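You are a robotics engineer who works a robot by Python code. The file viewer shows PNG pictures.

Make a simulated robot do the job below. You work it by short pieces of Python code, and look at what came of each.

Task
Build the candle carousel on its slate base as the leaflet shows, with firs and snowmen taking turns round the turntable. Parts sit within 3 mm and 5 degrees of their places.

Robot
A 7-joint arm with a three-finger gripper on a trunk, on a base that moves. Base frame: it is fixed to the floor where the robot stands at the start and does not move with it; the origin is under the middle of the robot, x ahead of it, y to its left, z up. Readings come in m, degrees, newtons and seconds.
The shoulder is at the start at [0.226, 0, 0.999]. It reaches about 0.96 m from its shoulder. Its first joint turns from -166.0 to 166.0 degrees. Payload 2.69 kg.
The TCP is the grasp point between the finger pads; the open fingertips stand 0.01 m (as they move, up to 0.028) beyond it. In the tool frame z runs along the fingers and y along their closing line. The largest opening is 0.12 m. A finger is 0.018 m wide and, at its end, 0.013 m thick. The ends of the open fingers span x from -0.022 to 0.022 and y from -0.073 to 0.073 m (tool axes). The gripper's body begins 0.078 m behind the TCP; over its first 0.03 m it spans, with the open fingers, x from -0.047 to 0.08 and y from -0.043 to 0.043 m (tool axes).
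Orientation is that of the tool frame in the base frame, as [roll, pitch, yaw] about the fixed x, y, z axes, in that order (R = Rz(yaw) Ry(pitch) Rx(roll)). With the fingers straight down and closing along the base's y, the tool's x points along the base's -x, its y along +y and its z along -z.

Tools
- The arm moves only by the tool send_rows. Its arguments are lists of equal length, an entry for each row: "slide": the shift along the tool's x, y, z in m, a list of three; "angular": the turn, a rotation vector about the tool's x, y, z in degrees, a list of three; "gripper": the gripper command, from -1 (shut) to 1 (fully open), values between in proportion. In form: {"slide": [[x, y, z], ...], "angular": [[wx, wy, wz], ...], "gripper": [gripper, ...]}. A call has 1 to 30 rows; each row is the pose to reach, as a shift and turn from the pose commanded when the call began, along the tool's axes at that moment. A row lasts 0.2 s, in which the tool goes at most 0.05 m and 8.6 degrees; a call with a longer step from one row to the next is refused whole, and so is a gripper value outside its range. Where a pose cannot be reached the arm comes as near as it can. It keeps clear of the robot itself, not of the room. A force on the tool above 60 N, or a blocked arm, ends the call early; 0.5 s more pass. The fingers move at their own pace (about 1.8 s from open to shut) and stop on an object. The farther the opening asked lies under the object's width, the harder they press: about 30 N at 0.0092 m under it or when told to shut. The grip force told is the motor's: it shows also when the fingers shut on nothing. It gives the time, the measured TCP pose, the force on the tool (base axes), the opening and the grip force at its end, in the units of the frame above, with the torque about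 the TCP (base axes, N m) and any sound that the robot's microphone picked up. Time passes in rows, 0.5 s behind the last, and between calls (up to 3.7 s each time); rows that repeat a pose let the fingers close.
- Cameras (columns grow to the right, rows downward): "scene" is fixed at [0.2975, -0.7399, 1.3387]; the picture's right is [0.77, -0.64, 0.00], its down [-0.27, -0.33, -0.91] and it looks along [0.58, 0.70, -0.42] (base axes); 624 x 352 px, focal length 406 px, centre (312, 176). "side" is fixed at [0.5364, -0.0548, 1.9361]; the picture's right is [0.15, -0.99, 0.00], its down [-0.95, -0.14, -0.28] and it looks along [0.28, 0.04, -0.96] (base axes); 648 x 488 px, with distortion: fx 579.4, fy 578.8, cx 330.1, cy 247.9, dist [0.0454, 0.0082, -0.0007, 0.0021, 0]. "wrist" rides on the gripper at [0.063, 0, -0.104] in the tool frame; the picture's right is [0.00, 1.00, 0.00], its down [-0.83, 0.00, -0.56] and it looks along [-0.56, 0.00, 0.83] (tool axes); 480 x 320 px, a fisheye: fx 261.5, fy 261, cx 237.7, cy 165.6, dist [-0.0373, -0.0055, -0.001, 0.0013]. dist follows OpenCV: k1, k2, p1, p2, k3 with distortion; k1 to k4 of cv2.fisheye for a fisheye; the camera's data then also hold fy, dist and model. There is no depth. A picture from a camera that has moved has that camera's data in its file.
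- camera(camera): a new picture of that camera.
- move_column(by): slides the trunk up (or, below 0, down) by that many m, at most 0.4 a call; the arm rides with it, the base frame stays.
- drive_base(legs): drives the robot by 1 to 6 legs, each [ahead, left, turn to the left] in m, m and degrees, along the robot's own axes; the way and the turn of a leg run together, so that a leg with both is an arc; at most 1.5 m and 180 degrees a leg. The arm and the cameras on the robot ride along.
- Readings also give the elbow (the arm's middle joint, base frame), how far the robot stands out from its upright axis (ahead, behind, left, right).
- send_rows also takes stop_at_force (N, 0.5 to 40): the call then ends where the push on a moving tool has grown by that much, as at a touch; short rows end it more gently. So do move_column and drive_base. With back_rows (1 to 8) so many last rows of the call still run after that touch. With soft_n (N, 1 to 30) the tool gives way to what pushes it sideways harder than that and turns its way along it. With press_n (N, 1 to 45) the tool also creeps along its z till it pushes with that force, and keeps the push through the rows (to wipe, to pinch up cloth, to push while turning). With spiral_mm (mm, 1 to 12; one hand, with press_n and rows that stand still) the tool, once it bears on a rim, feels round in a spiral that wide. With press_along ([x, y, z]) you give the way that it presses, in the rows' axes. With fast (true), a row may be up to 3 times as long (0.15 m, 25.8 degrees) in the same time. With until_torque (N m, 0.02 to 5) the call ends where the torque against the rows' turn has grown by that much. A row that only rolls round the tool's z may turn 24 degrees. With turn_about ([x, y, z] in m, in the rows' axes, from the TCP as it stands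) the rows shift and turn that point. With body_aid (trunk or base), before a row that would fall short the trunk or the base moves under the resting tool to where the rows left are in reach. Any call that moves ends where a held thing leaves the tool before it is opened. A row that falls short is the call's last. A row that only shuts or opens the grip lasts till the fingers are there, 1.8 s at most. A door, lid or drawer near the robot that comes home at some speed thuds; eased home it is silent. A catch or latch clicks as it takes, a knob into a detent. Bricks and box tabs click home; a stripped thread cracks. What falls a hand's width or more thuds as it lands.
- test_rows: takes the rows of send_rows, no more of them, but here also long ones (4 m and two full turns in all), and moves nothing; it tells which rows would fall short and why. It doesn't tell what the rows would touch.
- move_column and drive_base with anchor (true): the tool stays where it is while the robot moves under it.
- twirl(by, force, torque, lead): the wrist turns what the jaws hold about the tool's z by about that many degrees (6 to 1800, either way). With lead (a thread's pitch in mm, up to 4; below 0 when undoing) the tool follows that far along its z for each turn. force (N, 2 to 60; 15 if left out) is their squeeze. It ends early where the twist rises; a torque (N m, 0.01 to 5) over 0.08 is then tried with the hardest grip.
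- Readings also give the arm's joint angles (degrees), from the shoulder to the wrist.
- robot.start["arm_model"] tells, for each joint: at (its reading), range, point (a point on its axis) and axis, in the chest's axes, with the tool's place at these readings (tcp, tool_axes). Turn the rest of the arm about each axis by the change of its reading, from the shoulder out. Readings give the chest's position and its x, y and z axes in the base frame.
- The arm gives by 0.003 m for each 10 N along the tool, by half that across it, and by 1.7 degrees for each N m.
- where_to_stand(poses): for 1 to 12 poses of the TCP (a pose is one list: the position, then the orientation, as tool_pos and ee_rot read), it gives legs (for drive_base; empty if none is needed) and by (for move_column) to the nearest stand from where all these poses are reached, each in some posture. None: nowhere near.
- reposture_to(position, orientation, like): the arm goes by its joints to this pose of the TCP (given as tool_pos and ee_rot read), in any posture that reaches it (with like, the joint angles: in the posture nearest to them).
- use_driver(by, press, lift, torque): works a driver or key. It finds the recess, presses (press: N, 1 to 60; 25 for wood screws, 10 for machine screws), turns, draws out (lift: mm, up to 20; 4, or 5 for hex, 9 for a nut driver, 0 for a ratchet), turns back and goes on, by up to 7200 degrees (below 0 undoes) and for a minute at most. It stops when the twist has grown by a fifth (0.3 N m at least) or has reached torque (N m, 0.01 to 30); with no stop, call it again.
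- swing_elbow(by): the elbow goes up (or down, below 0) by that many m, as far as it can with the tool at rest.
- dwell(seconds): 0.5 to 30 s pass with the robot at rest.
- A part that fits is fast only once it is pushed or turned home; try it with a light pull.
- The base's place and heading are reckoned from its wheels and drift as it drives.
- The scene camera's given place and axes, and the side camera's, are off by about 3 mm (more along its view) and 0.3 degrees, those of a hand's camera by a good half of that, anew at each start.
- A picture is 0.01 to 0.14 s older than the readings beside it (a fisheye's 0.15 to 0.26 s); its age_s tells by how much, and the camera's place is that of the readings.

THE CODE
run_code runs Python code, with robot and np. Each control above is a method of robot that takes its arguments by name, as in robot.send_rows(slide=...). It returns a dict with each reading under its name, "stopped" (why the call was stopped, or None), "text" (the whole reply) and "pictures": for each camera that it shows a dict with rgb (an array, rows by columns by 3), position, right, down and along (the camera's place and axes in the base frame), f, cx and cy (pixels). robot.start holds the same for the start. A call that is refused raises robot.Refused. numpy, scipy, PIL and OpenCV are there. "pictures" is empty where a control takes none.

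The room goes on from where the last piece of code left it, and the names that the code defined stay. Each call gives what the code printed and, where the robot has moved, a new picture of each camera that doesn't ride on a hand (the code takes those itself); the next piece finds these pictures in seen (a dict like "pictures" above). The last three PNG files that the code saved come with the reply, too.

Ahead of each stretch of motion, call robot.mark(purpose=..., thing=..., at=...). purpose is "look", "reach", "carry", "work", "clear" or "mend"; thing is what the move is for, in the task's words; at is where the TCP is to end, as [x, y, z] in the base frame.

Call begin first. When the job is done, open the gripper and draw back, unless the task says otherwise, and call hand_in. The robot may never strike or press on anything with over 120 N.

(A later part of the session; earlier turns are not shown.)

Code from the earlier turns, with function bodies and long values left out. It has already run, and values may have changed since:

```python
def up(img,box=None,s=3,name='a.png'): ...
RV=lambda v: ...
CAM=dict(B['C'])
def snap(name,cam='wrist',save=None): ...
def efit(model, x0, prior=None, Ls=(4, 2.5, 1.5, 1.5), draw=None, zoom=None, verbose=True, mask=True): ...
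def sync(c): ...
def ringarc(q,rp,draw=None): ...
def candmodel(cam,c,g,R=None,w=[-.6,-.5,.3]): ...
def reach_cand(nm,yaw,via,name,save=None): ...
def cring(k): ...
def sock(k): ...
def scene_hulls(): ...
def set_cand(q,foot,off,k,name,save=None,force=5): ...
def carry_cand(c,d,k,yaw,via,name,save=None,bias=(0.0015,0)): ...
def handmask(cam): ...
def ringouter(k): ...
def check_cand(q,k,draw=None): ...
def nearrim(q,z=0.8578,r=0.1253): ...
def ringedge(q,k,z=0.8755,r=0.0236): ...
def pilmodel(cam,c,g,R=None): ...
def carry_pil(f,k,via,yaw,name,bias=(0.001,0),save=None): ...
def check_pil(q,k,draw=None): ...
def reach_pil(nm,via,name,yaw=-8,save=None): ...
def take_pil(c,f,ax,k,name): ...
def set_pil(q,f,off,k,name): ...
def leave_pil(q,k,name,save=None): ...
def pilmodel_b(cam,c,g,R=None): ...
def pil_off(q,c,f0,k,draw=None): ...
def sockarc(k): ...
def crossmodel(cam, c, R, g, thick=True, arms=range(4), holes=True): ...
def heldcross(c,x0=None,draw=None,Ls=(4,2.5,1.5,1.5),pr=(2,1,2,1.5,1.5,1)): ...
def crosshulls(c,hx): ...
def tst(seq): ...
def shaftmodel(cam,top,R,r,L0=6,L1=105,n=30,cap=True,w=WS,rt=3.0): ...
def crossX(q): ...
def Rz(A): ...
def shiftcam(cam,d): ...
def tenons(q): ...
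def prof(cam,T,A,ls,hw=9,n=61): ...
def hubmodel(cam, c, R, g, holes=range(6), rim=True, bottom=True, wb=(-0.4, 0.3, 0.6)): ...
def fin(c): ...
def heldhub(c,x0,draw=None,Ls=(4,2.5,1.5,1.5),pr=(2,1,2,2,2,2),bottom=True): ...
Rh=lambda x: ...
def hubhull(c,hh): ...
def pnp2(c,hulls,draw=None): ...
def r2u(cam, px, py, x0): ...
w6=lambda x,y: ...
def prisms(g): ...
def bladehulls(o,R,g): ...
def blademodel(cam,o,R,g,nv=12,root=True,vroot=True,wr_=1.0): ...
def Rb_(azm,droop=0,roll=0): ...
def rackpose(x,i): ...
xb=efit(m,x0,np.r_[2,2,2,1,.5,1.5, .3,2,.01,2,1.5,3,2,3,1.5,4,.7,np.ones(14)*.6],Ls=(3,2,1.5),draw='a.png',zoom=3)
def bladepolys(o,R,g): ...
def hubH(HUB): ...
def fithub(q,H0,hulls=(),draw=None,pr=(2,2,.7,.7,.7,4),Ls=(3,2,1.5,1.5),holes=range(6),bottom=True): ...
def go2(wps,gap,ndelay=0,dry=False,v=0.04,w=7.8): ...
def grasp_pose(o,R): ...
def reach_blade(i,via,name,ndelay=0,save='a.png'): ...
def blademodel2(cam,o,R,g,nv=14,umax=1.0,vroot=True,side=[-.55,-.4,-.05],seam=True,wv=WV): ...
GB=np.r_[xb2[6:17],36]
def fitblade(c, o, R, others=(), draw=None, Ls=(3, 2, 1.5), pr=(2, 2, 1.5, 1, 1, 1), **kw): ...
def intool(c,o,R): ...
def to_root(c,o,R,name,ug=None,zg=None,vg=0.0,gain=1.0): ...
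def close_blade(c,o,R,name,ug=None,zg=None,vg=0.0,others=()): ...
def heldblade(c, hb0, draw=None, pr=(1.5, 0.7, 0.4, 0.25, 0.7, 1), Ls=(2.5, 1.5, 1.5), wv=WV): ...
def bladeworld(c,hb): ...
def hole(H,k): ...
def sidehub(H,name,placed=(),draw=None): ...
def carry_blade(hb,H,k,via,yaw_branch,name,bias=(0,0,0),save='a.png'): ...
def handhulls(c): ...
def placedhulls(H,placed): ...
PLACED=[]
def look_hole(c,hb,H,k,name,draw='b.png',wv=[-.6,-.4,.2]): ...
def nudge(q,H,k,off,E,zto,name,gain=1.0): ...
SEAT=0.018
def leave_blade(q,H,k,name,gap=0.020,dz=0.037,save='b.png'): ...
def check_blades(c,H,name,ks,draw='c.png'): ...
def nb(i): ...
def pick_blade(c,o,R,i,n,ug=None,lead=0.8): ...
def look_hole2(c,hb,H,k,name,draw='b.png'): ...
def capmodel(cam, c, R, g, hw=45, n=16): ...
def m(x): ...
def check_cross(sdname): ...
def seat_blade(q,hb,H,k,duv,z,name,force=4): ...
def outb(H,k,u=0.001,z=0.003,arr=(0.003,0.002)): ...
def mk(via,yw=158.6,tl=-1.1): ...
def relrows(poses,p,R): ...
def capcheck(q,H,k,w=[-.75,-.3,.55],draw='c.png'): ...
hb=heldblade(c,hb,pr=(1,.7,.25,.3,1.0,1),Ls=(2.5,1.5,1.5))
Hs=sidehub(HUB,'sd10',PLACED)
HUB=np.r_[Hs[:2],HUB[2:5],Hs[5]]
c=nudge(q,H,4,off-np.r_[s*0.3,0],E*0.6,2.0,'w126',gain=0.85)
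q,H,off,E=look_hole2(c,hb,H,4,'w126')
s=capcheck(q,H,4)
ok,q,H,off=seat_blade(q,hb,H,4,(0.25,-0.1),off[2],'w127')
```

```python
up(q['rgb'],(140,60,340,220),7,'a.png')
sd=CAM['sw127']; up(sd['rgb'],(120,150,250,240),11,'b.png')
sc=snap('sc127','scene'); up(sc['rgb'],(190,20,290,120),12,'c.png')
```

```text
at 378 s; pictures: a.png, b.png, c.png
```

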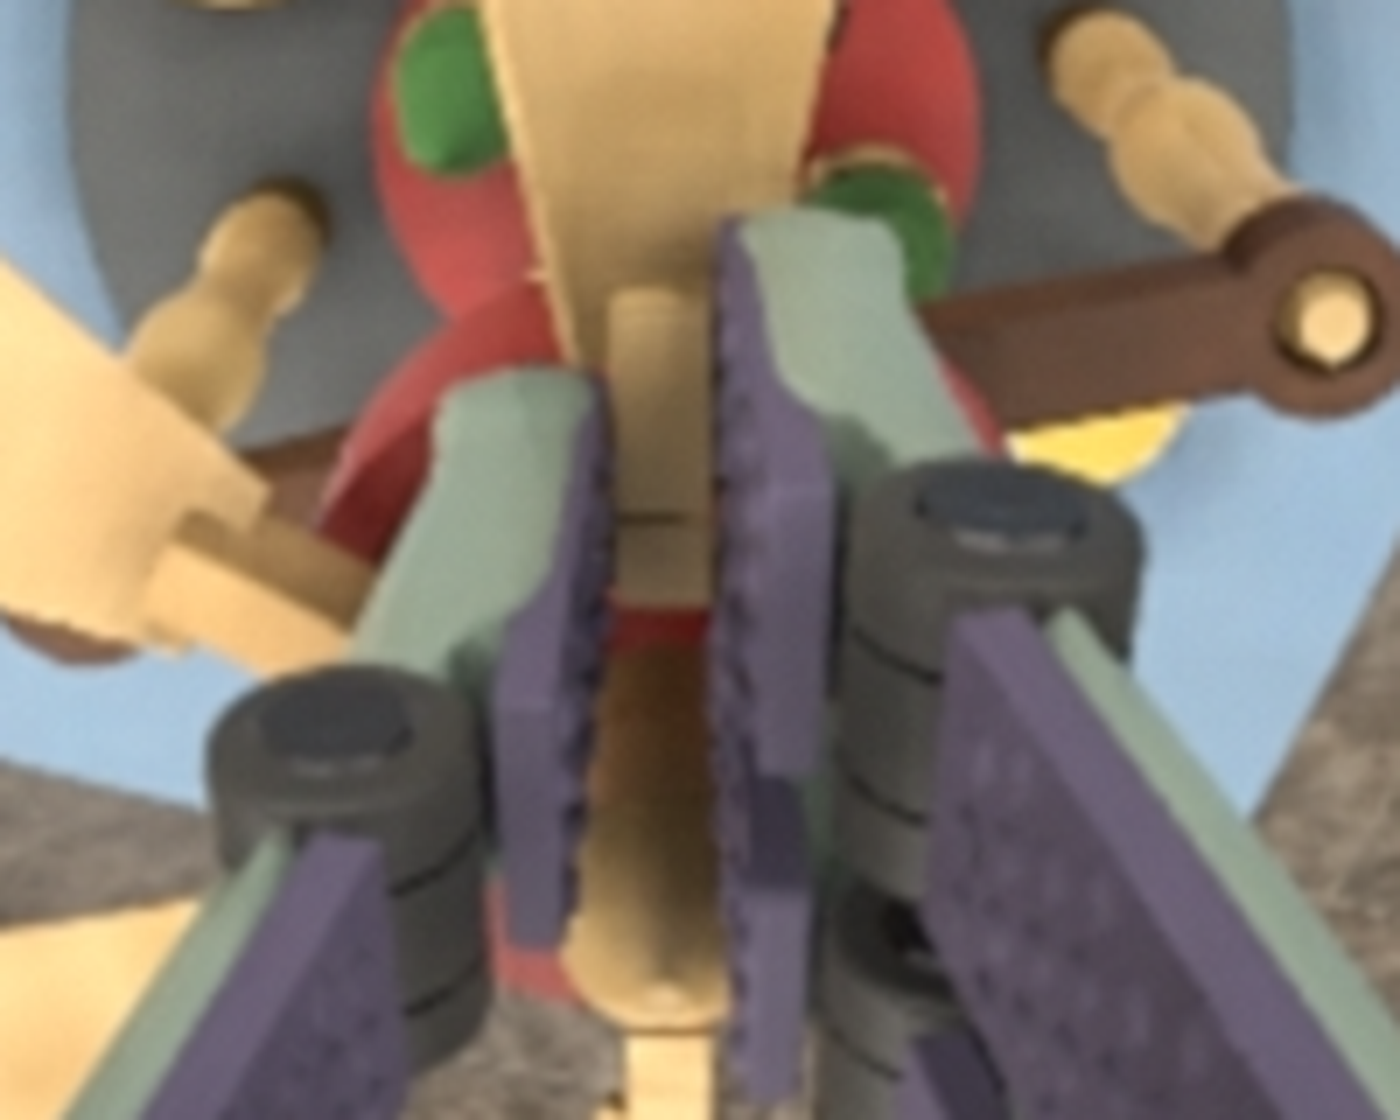

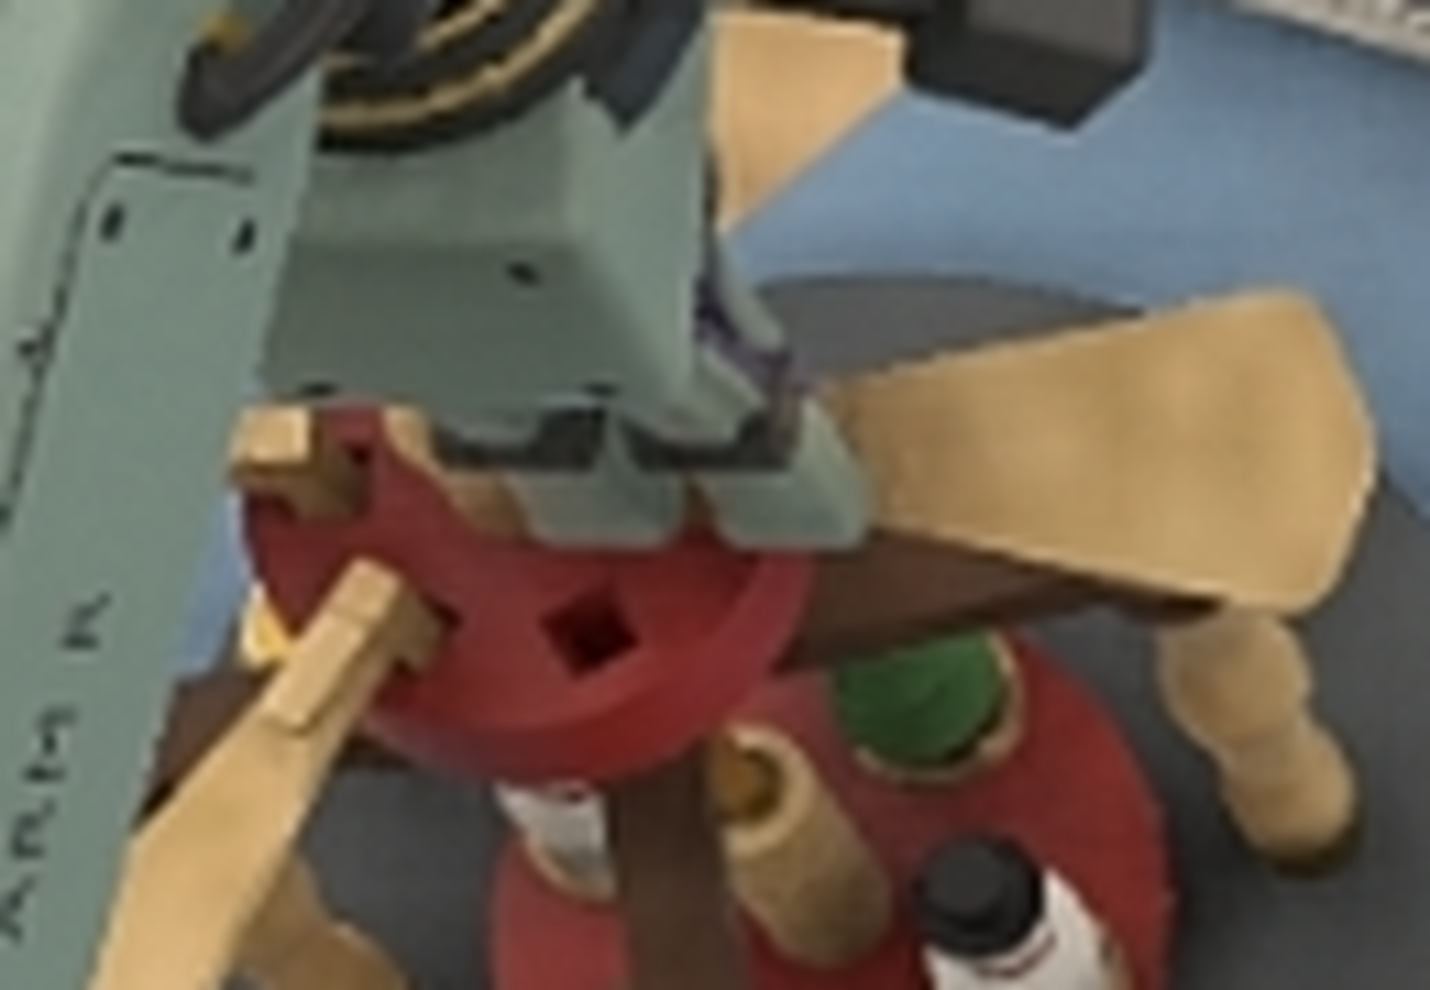

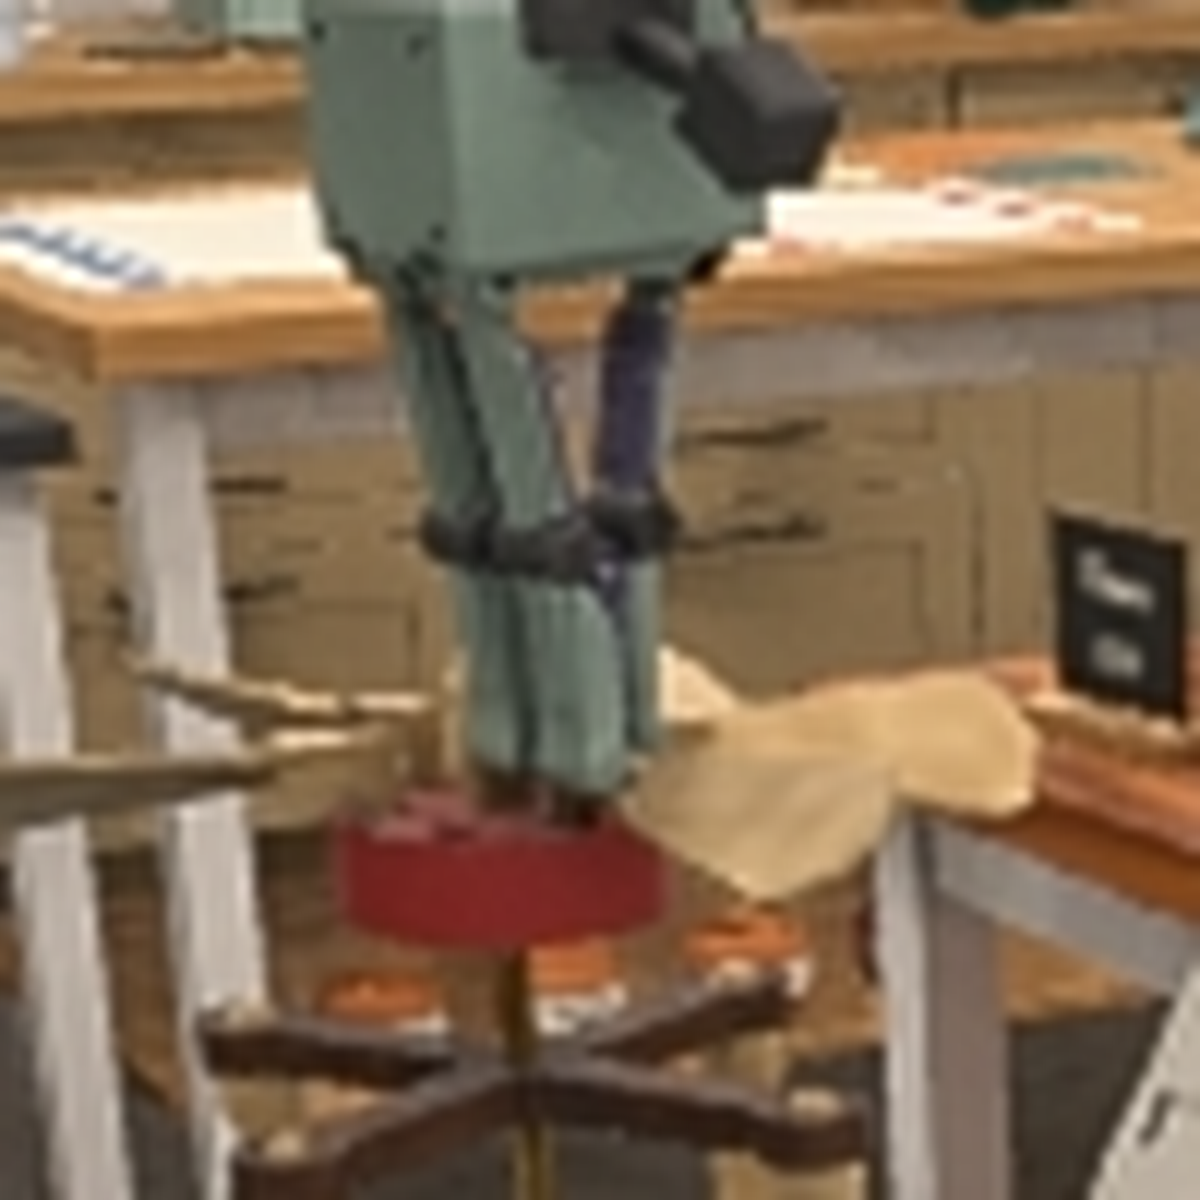

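```python
HUB=leave_blade(q,H,4,'w128'); xx=check_cross('sw128'); print(np.round(HUB,2))
```

```text
t 379.9 stop None p [0.8389, 0.2246, 1.1609] rot [179.9, 0.4, -81.4] F [0.2, -0.9, 0.2] M [0.01, 0.0, 0.0] gap 0.0206 gf 0.1 q [-45.7, 121.4, 73.4, 67.7, -115.1, -115.1, -105.2] chest z 1.0339
    joints allow a turn about the tool's z of: [270.0, -60.0]
    meas-cmd mm [-3.1 -1.4 -0.3] deg [ 0.03  0.11 -0.1 ]
    rest F [0.02, 0.15, 0.37] gap 0.0206
     w128 est-cmd mm [-3.   0.1 -0.3] deg [ 0.05  0.03 -0.01]
   fit n 70 mad px 0.13 inl 0.99 x [ 2.03 -0.34  0.26 -0.14  0.05  0.03] sd [0.2  0.21 0.18 0.06 0.05 0.05]
   true-cmd mm [-1.   -0.28  0.  ]
   fit n 37 mad px 0.08 inl 0.95 x [ 836.2   258.22 1083.46   -1.87   -0.59   39.15] sd [0.21 0.17 0.19 0.31 0.37 0.65]
   hub off [0.07 1.69] tilt [-1.87 -0.59] phase 39.15
   blade 4 off u,v,z [ 2.36  0.4  -0.12] roll,droop,yaw [-2.3   4.8  -0.19]
   cross off [-0.11  0.91] 22.02
[ 836.2   258.22 1083.46   -1.87   -0.59   39.15]
at 380 s; pictures: scene, side, b.png, c.png
```

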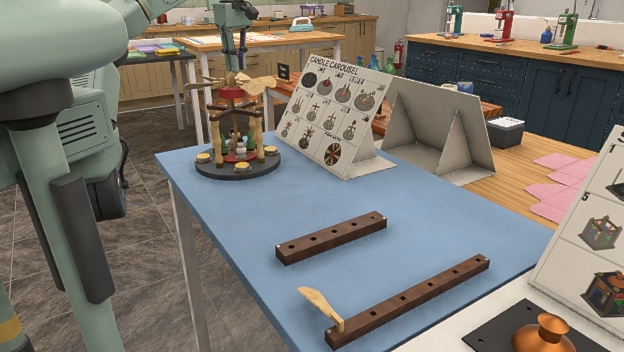

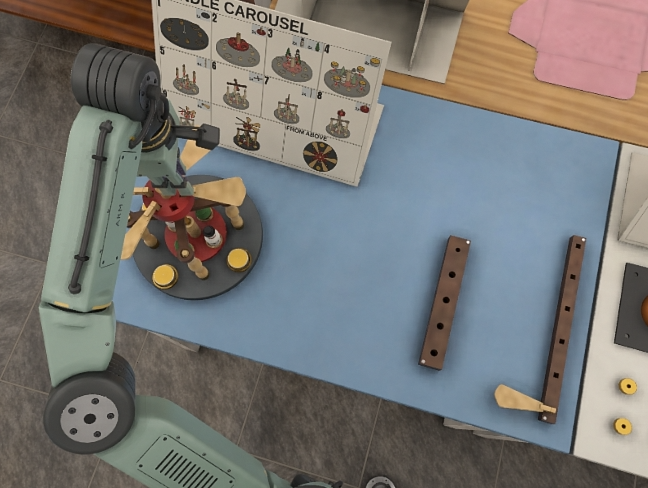

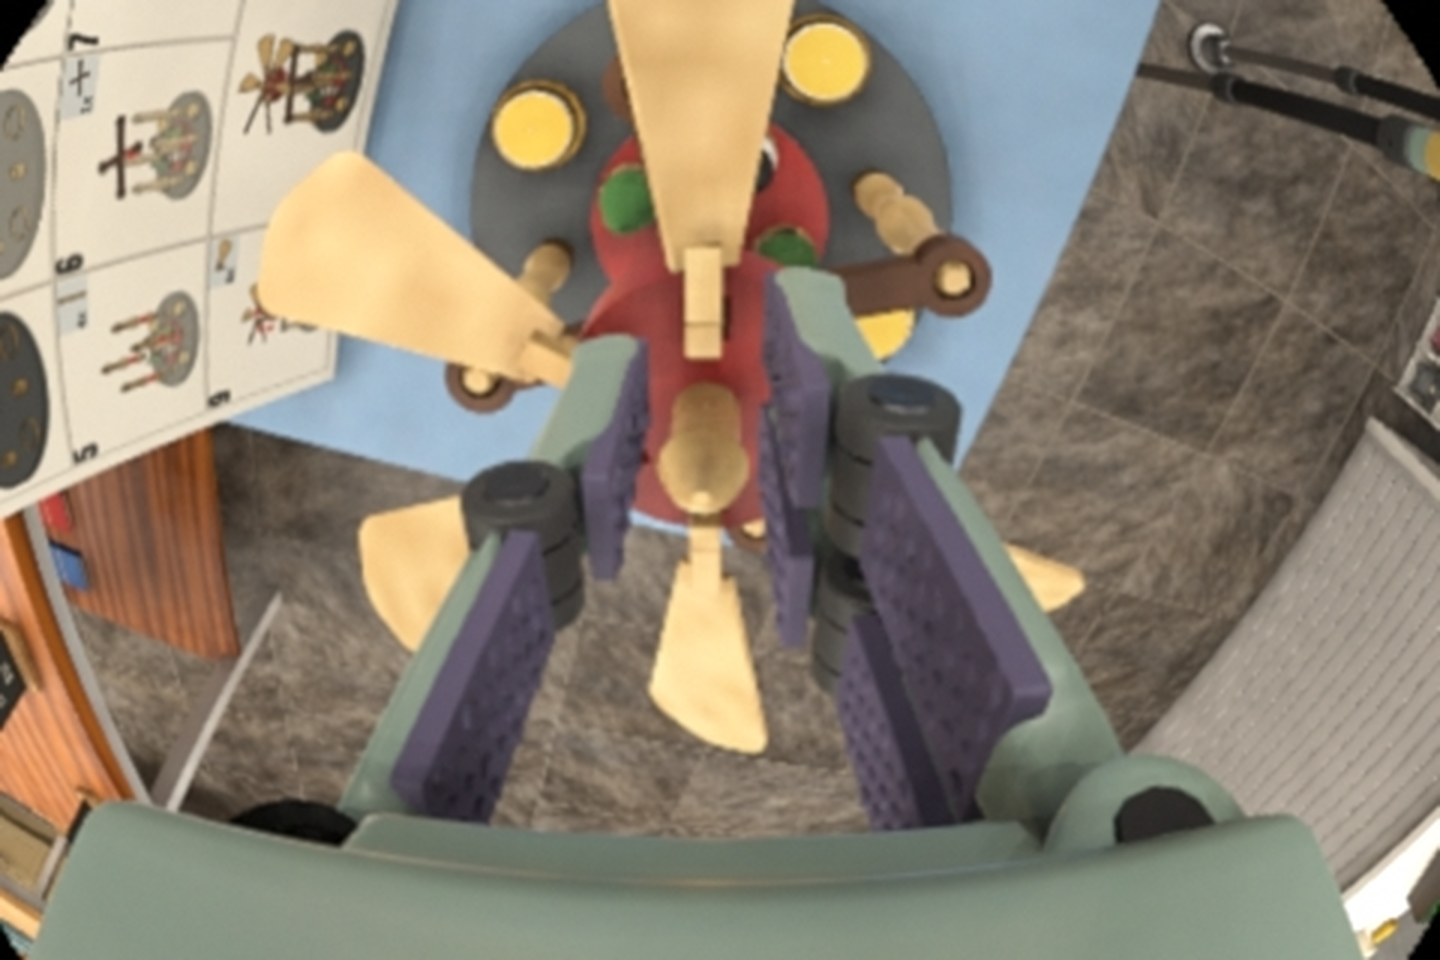

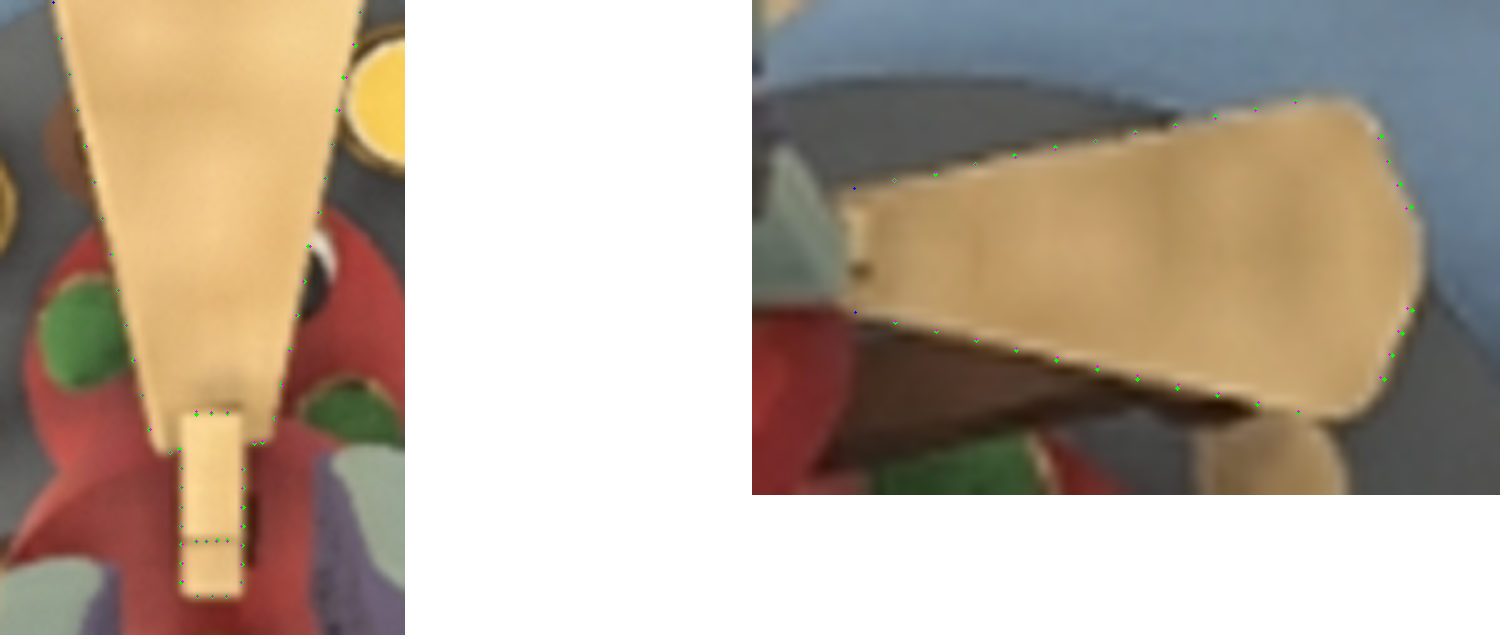

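```python
via=[(np.array([0.835,0.12,1.16]),72,-0.6),(np.array([0.785,-0.10,1.145]),5,-1.3),(np.array([0.655,-0.33,1.04]),-72,-2)]
c=reach_blade(0,via,'w129')
o,R=rackpose(xb,0); o,R=fitblade(c,o,R,others=nb(0),Ls=(8,4,2,1.5),pr=(3,3,1.0,.5,.7,.7),draw='b.png'); B,E=intool(c,o,R)
```

```text
t 386.8 stop None p [0.6069, -0.4143, 0.9308] rot [-179.8, 2.0, 82.7] F [0.9, -0.1, 0.3] M [0.01, 0.02, -0.01] gap 0.0245 gf 0.0 q [24.9, 100.6, 75.9, 115.5, -105.2, -95.9, -20.0] chest z 1.033
    joints allow a turn about the tool's z of: [190.0, -160.0]
    meas-cmd mm [-5.7  0.8  1. ] deg [0.12 0.19 0.02]
    rest F [-0.08, 0.06, 0.16] gap 0.0245
     w129 est-cmd mm [-5.7  0.5  1.1] deg [0.16 0.14 0.07]
   fit n 50 mad px 0.1 inl 0.94 x [-1.43  1.15  0.08 -0.05  0.07 -0.07] sd [0.06 0.31 0.62 0.36 0.47 0.08]
   TCP in blade frame u,v,tip z [4.82 4.13 6.73] rot [ 0.21 -0.22  0.15]
at 387 s; pictures: scene, side, a.png, b.png
```

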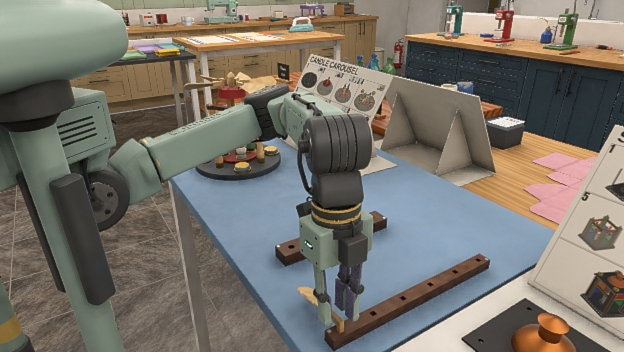

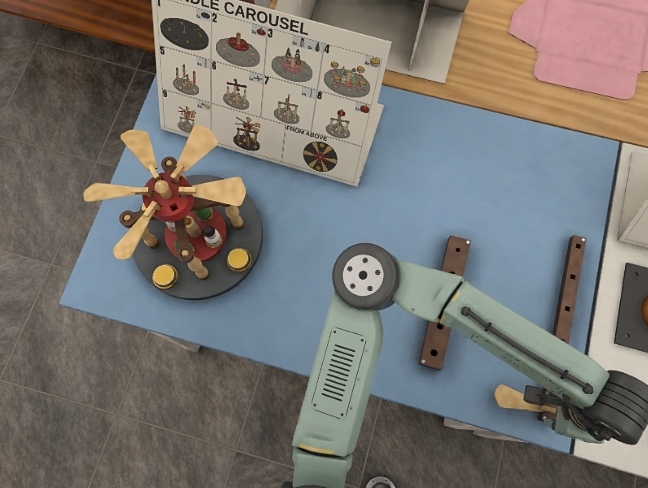

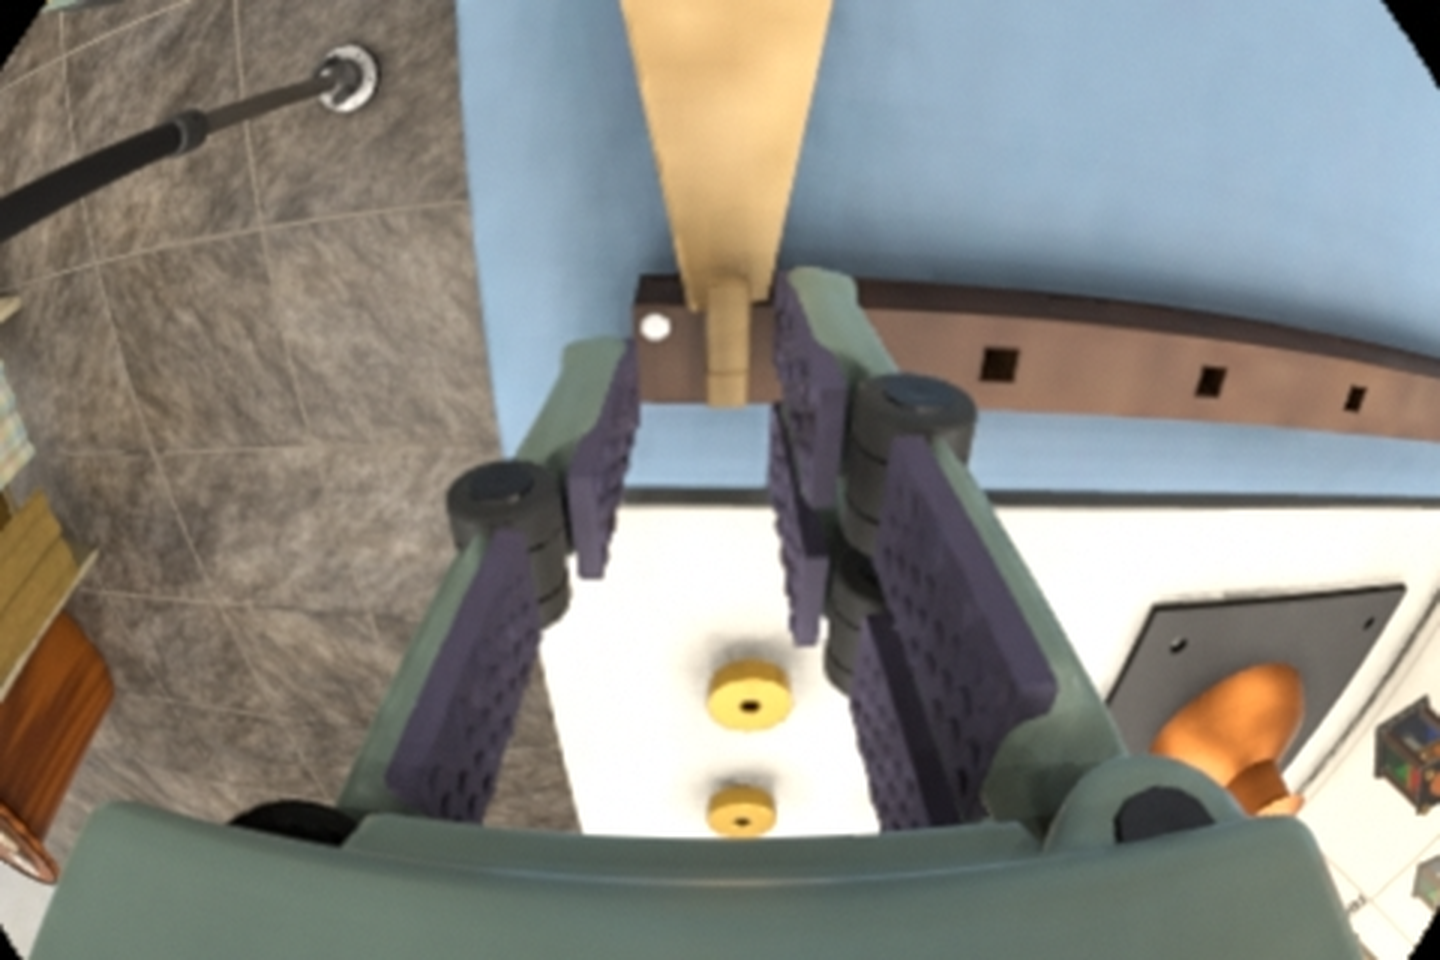

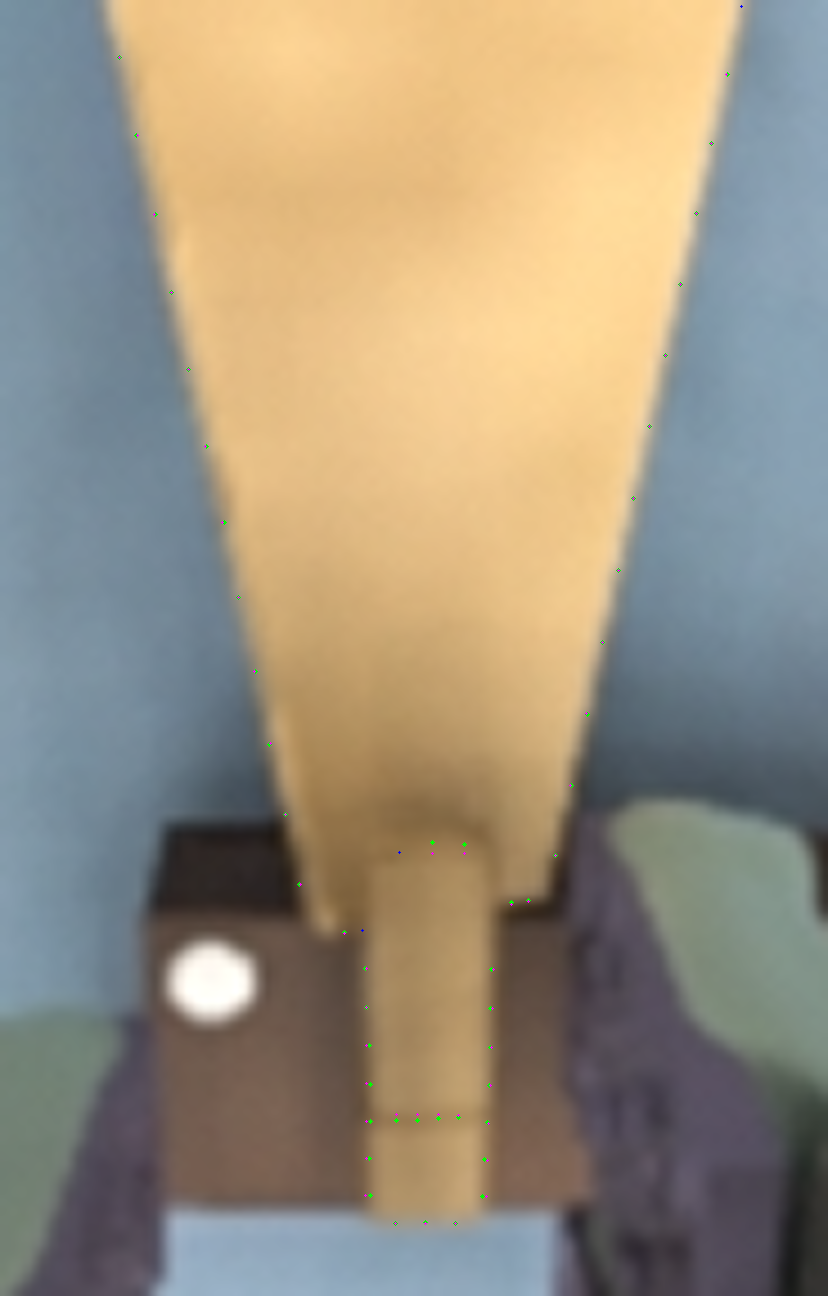

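```python
c=to_root(c,o,R,'w130',ug=6.8,vg=1.0)
o,R=fitblade(c,o,R,others=(),pr=(2,2,.7,.5,.5,.5)); Bp,Ep=intool(c,o,R)
c,o,R=close_blade(c,o,R,'w131',ug=6.7); B,E=intool(c,o,R)
hb=heldblade(c,np.r_[-B[0],0.1,-B[2],0,-Ep[1],0],pr=(1,.7,.4,.15,.2,1)); sync(c)
hb=heldblade(c,hb,pr=(1,.7,.25,.3,1.0,1),Ls=(2.5,1.5,1.5)); print(np.round(hb,2))
```

```text
TCP in blade frame u,v,tip z [4.82 4.13 6.73] rot [ 0.21 -0.22  0.15]
t 388.4 stop None p [0.6123, -0.4141, 0.9184] rot [-179.8, 2.0, 82.7] F [0.2, -0.7, -0.9] M [0.02, -0.04, 0.0] gap 0.0245 gf 0.0 q [24.4, 99.5, 77.2, 116.1, -103.7, -95.2, -19.6] chest z 1.033
    joints allow a turn about the tool's z of: [190.0, -160.0]
    meas-cmd mm [ 2.1 -0.6 -0.5] deg [0.12 0.19 0.17]
    rest F [0.23, 0.2, -0.57] gap 0.0245
     w130 est-cmd mm [ 1.  -0.8 -0.8] deg [0.14 0.15 0.22]
   fit n 52 mad px 0.11 inl 0.94 x [ 0.87 -0.76  0.13  0.09 -0.19  0.06] sd [0.06 0.25 0.46 0.34 0.34 0.08]
   TCP in blade frame u,v,tip z [ 6.92  0.93 -6.18] rot [0.13 0.01 0.1 ]
   TCP in blade frame u,v,tip z [ 6.92  0.93 -6.18] rot [0.13 0.01 0.1 ]
t 390.4 stop None p [0.6142, -0.4135, 0.9202] rot [-179.9, 2.1, 82.2] F [-0.5, 0.2, 0.5] M [0.02, 0.02, 0.02] gap 0.0078 gf 30.1 q [24.4, 99.5, 77.0, 115.8, -103.7, -95.5, -18.8] chest z 1.033
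    mean force: [0.29, 0.19, 0.21] | joints allow a turn about the tool's z of: [190.0, -160.0]
    meas-cmd mm [2.1 1.  1.1] deg [ 0.01  0.1  -0.33]
     w131 est-cmd mm [1.  0.8 0.7] deg [ 0.11  0.13 -0.28]
   fit n 31 mad px 0.06 inl 1.0 x [ 0.77 -0.09 -0.12  1.13  0.67 -0.39] sd [0.14 0.27 0.45 0.62 0.65 0.13]
   TCP in blade frame u,v,tip z [ 7.34  0.39 -4.22] rot [-1.   -0.64 -0.01]
   TCP in blade frame u,v,tip z [ 7.34  0.39 -4.22] rot [-1.   -0.64 -0.01]
   fit n 27 mad px 0.17 inl 1.0 x [ -7.56   0.12 -24.04   0.16   0.28   0.03] sd [0.22 0.12 0.36 0.14 0.18 0.13]
   fit n 28 mad px 0.05 inl 1.0 x [ -7.7    0.11 -24.06   0.26   1.13   0.05] sd [0.16 0.11 0.24 0.28 0.41 0.11]
[ -7.7    0.11 -24.06   0.26   1.13   0.05]
at 390 s; pictures: scene, side, b.png, a.png
```

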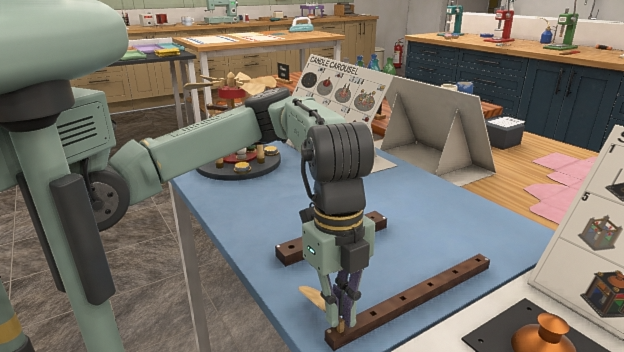

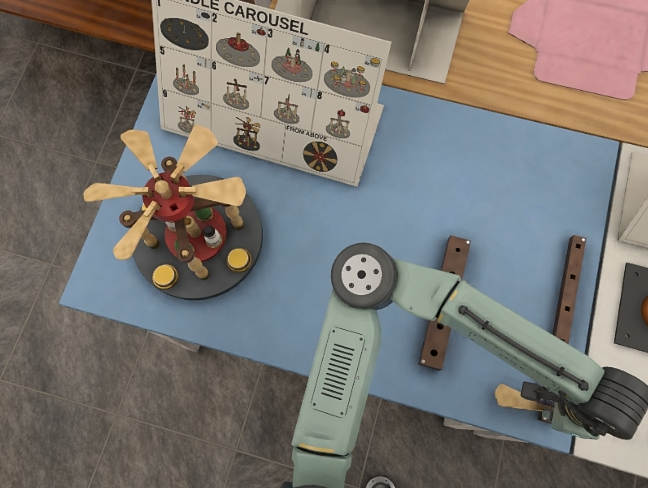

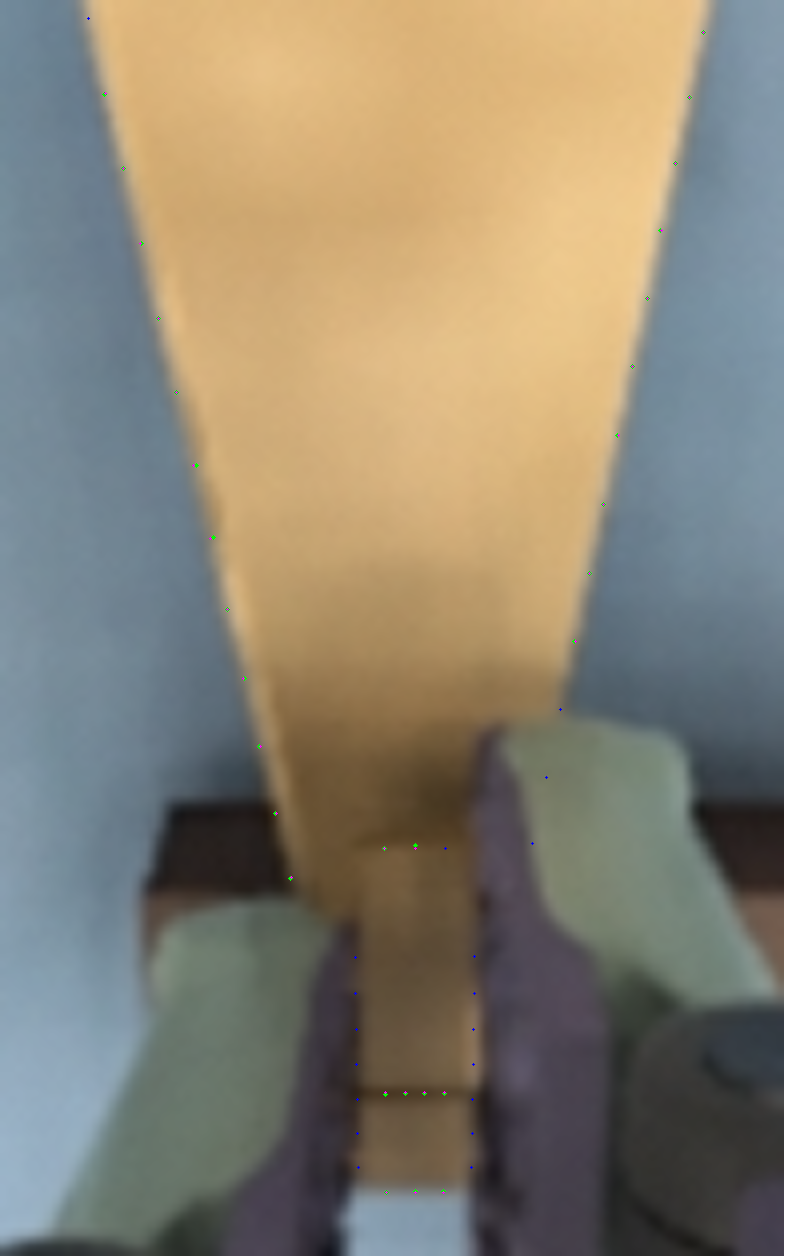

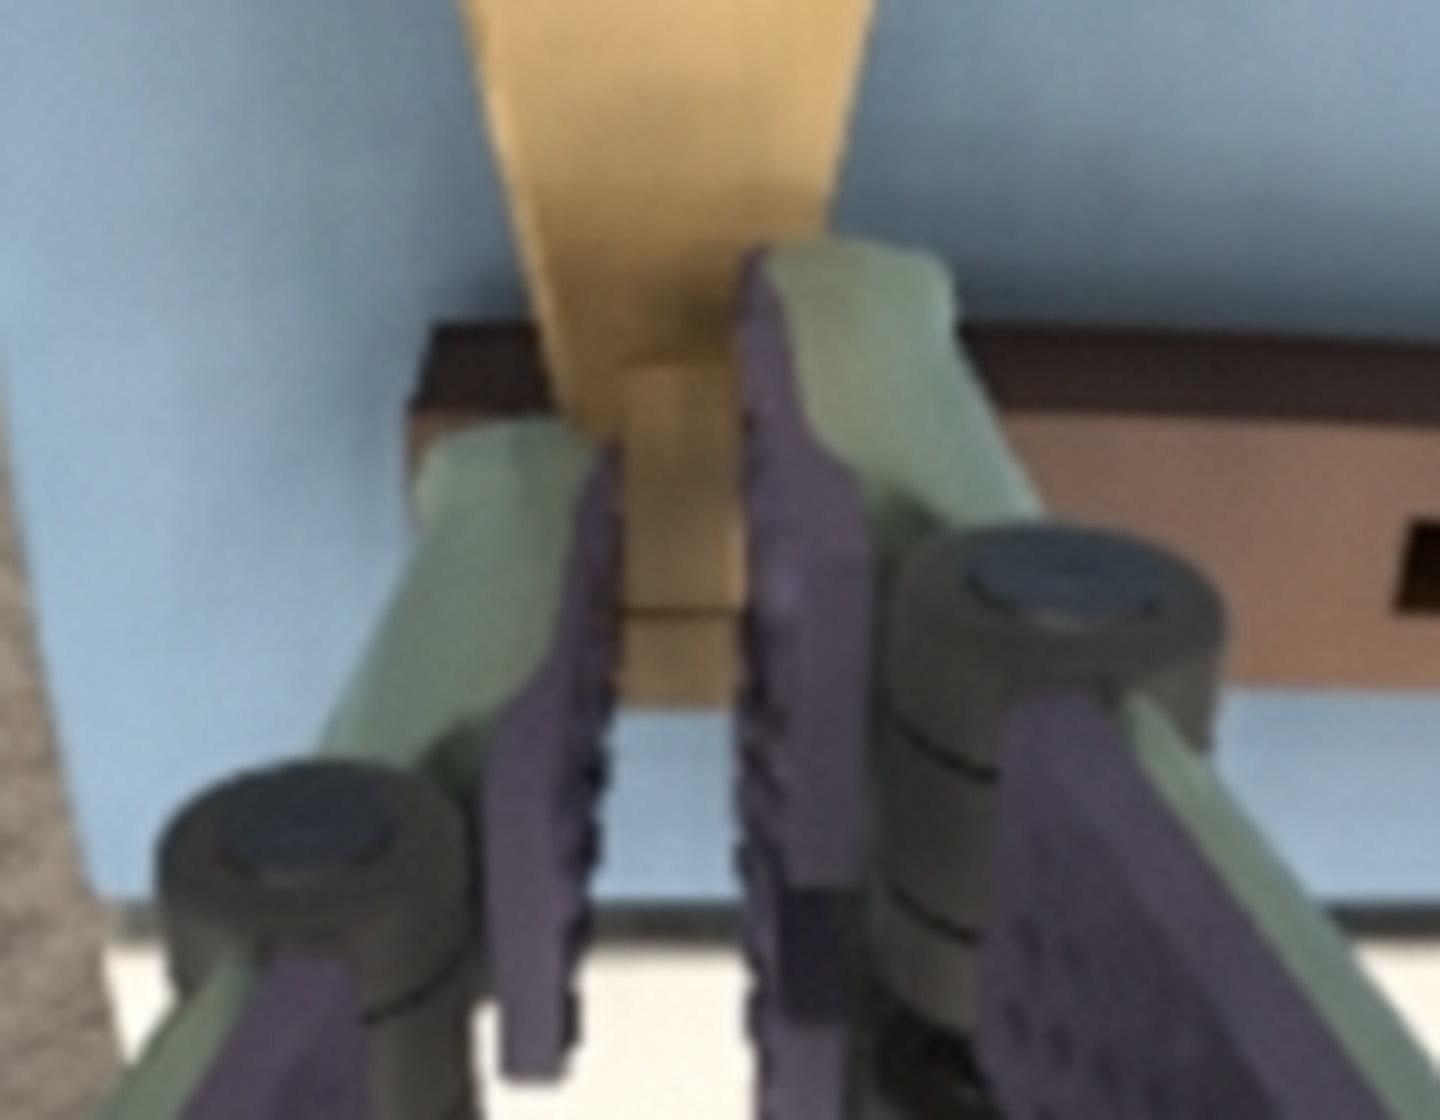

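```python
Hs=sidehub(HUB,'sd11',PLACED,draw='a.png'); print(np.round(Hs,2))
sd=shiftcam(CAM['sd11'],[0.29,0.34])
H=np.r_[Hs[:2],HUB[2:5],Hs[5]]
for k in PLACED:
    p,Rk=hole(H,k); o=p+Rk[:,2]*SEAT
    x=efit(lambda x:blademodel(sd,o+Rk@x[:3]/1000,Rk@RV(x[3:]),GB),np.r_[1.5,0,0,0,3.5,0],np.array([1,1,.3,2,2,2]),Ls=(2.5,1.5,1.2),draw='b.png' if k==2 else None,verbose=False)
    print(k,np.round(x,2))
```

```text
fit n 46 mad px 0.09 inl 1.0 x [ 836.09  258.1  1083.45   -1.87   -0.58   39.09] sd [0.15 0.13 0.1  0.1  0.1  0.58]
[ 836.09  258.1  1083.45   -1.87   -0.58   39.09]
2 [ 0.34 -0.2   0.04 -0.63 -0.78  0.61]
1 [ 1.25 -0.87  0.03  1.67  1.19 -0.35]
0 [ 1.34 -0.75 -0.02  2.6   2.92 -0.33]
5 [ 1.76 -1.02 -0.04  0.08  4.47 -0.5 ]
4 [ 2.48  0.2   0.09 -1.1   3.56 -0.69]
at 390 s; pictures: a.png, b.png
```

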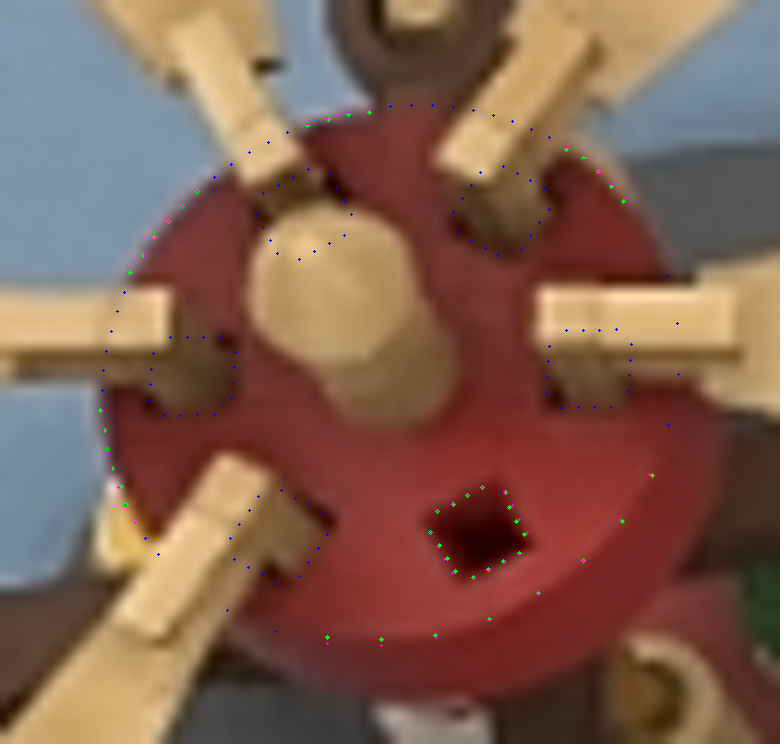

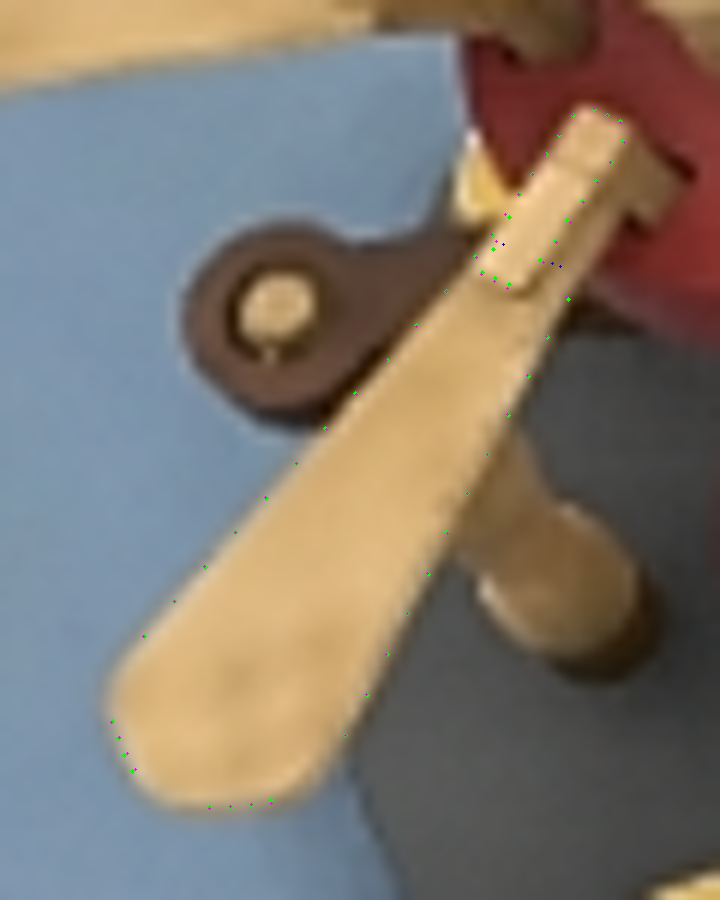

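```python
HUB=H.copy()
c=carry_blade(hb,HUB,3,[(np.array([0.645,-0.35,1.03]),-78),(np.array([0.725,-0.11,1.145]),-12),(np.array([0.765,0.10,1.163]),28),(np.array([0.785,0.195,1.162]),None)],39,'w132',bias=outb(HUB,3,arr=(0.002,0.001)))
q,H,off,E=look_hole2(c,hb,HUB,3,'w132'); s=capcheck(q,H,3)
```

```text
[0.8074 0.2355 1.149 ] 39.030950770643926 1.132191923394277 25
t 395.7 stop None p [0.8099, 0.236, 1.1498] rot [180.0, -1.0, -141.1] F [0.3, -0.6, 0.5] M [-0.02, 0.05, -0.01] gap 0.0078 gf 30.0 q [-52.2, 120.4, 71.7, 74.0, -117.5, -114.3, -46.1] chest z 1.0338
    joints allow a turn about the tool's z of: [210.0, -120.0]
    meas-cmd mm [2.5 0.5 0.8] deg [ 0.08 -0.1  -0.13]
    rest F [0.12, 0.11, 0.12] gap 0.0078
     w132 est-cmd mm [1.  0.3 0.2] deg [ 0.15 -0.12 -0.15]
   fit n 24 mad px 0.12 inl 0.96 x [ -7.77   0.18 -24.02   0.17   1.     0.09] sd [0.15 0.11 0.15 0.14 0.18 0.12]
   fit n 63 mad px 0.11 inl 0.98 x [ 0.95 -0.83  0.62  0.03  0.05 -0.01] sd [0.16 0.22 0.2  0.05 0.05 0.05]
   true-cmd mm [ 1.91 -0.5   0.83]
   fit n 3 mad px 0.15 inl 1.0 x [ 835.93  258.09 1083.45   -1.88   -0.59   39.09    0.12    0.01    0.04] sd [0.5  0.48 0.2  0.2  0.2  1.5  0.48 0.47 0.38]
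   hub off [-0.2   1.57] phase 39.09 | peg off u,v,z [1.7  1.6  7.84] rot [-1.66  0.9  -0.18] root above hub 41.83
   cap shift u,v [-0.72  1.7 ]
at 396 s; pictures: scene, side, a.png, b.png, c.png
```

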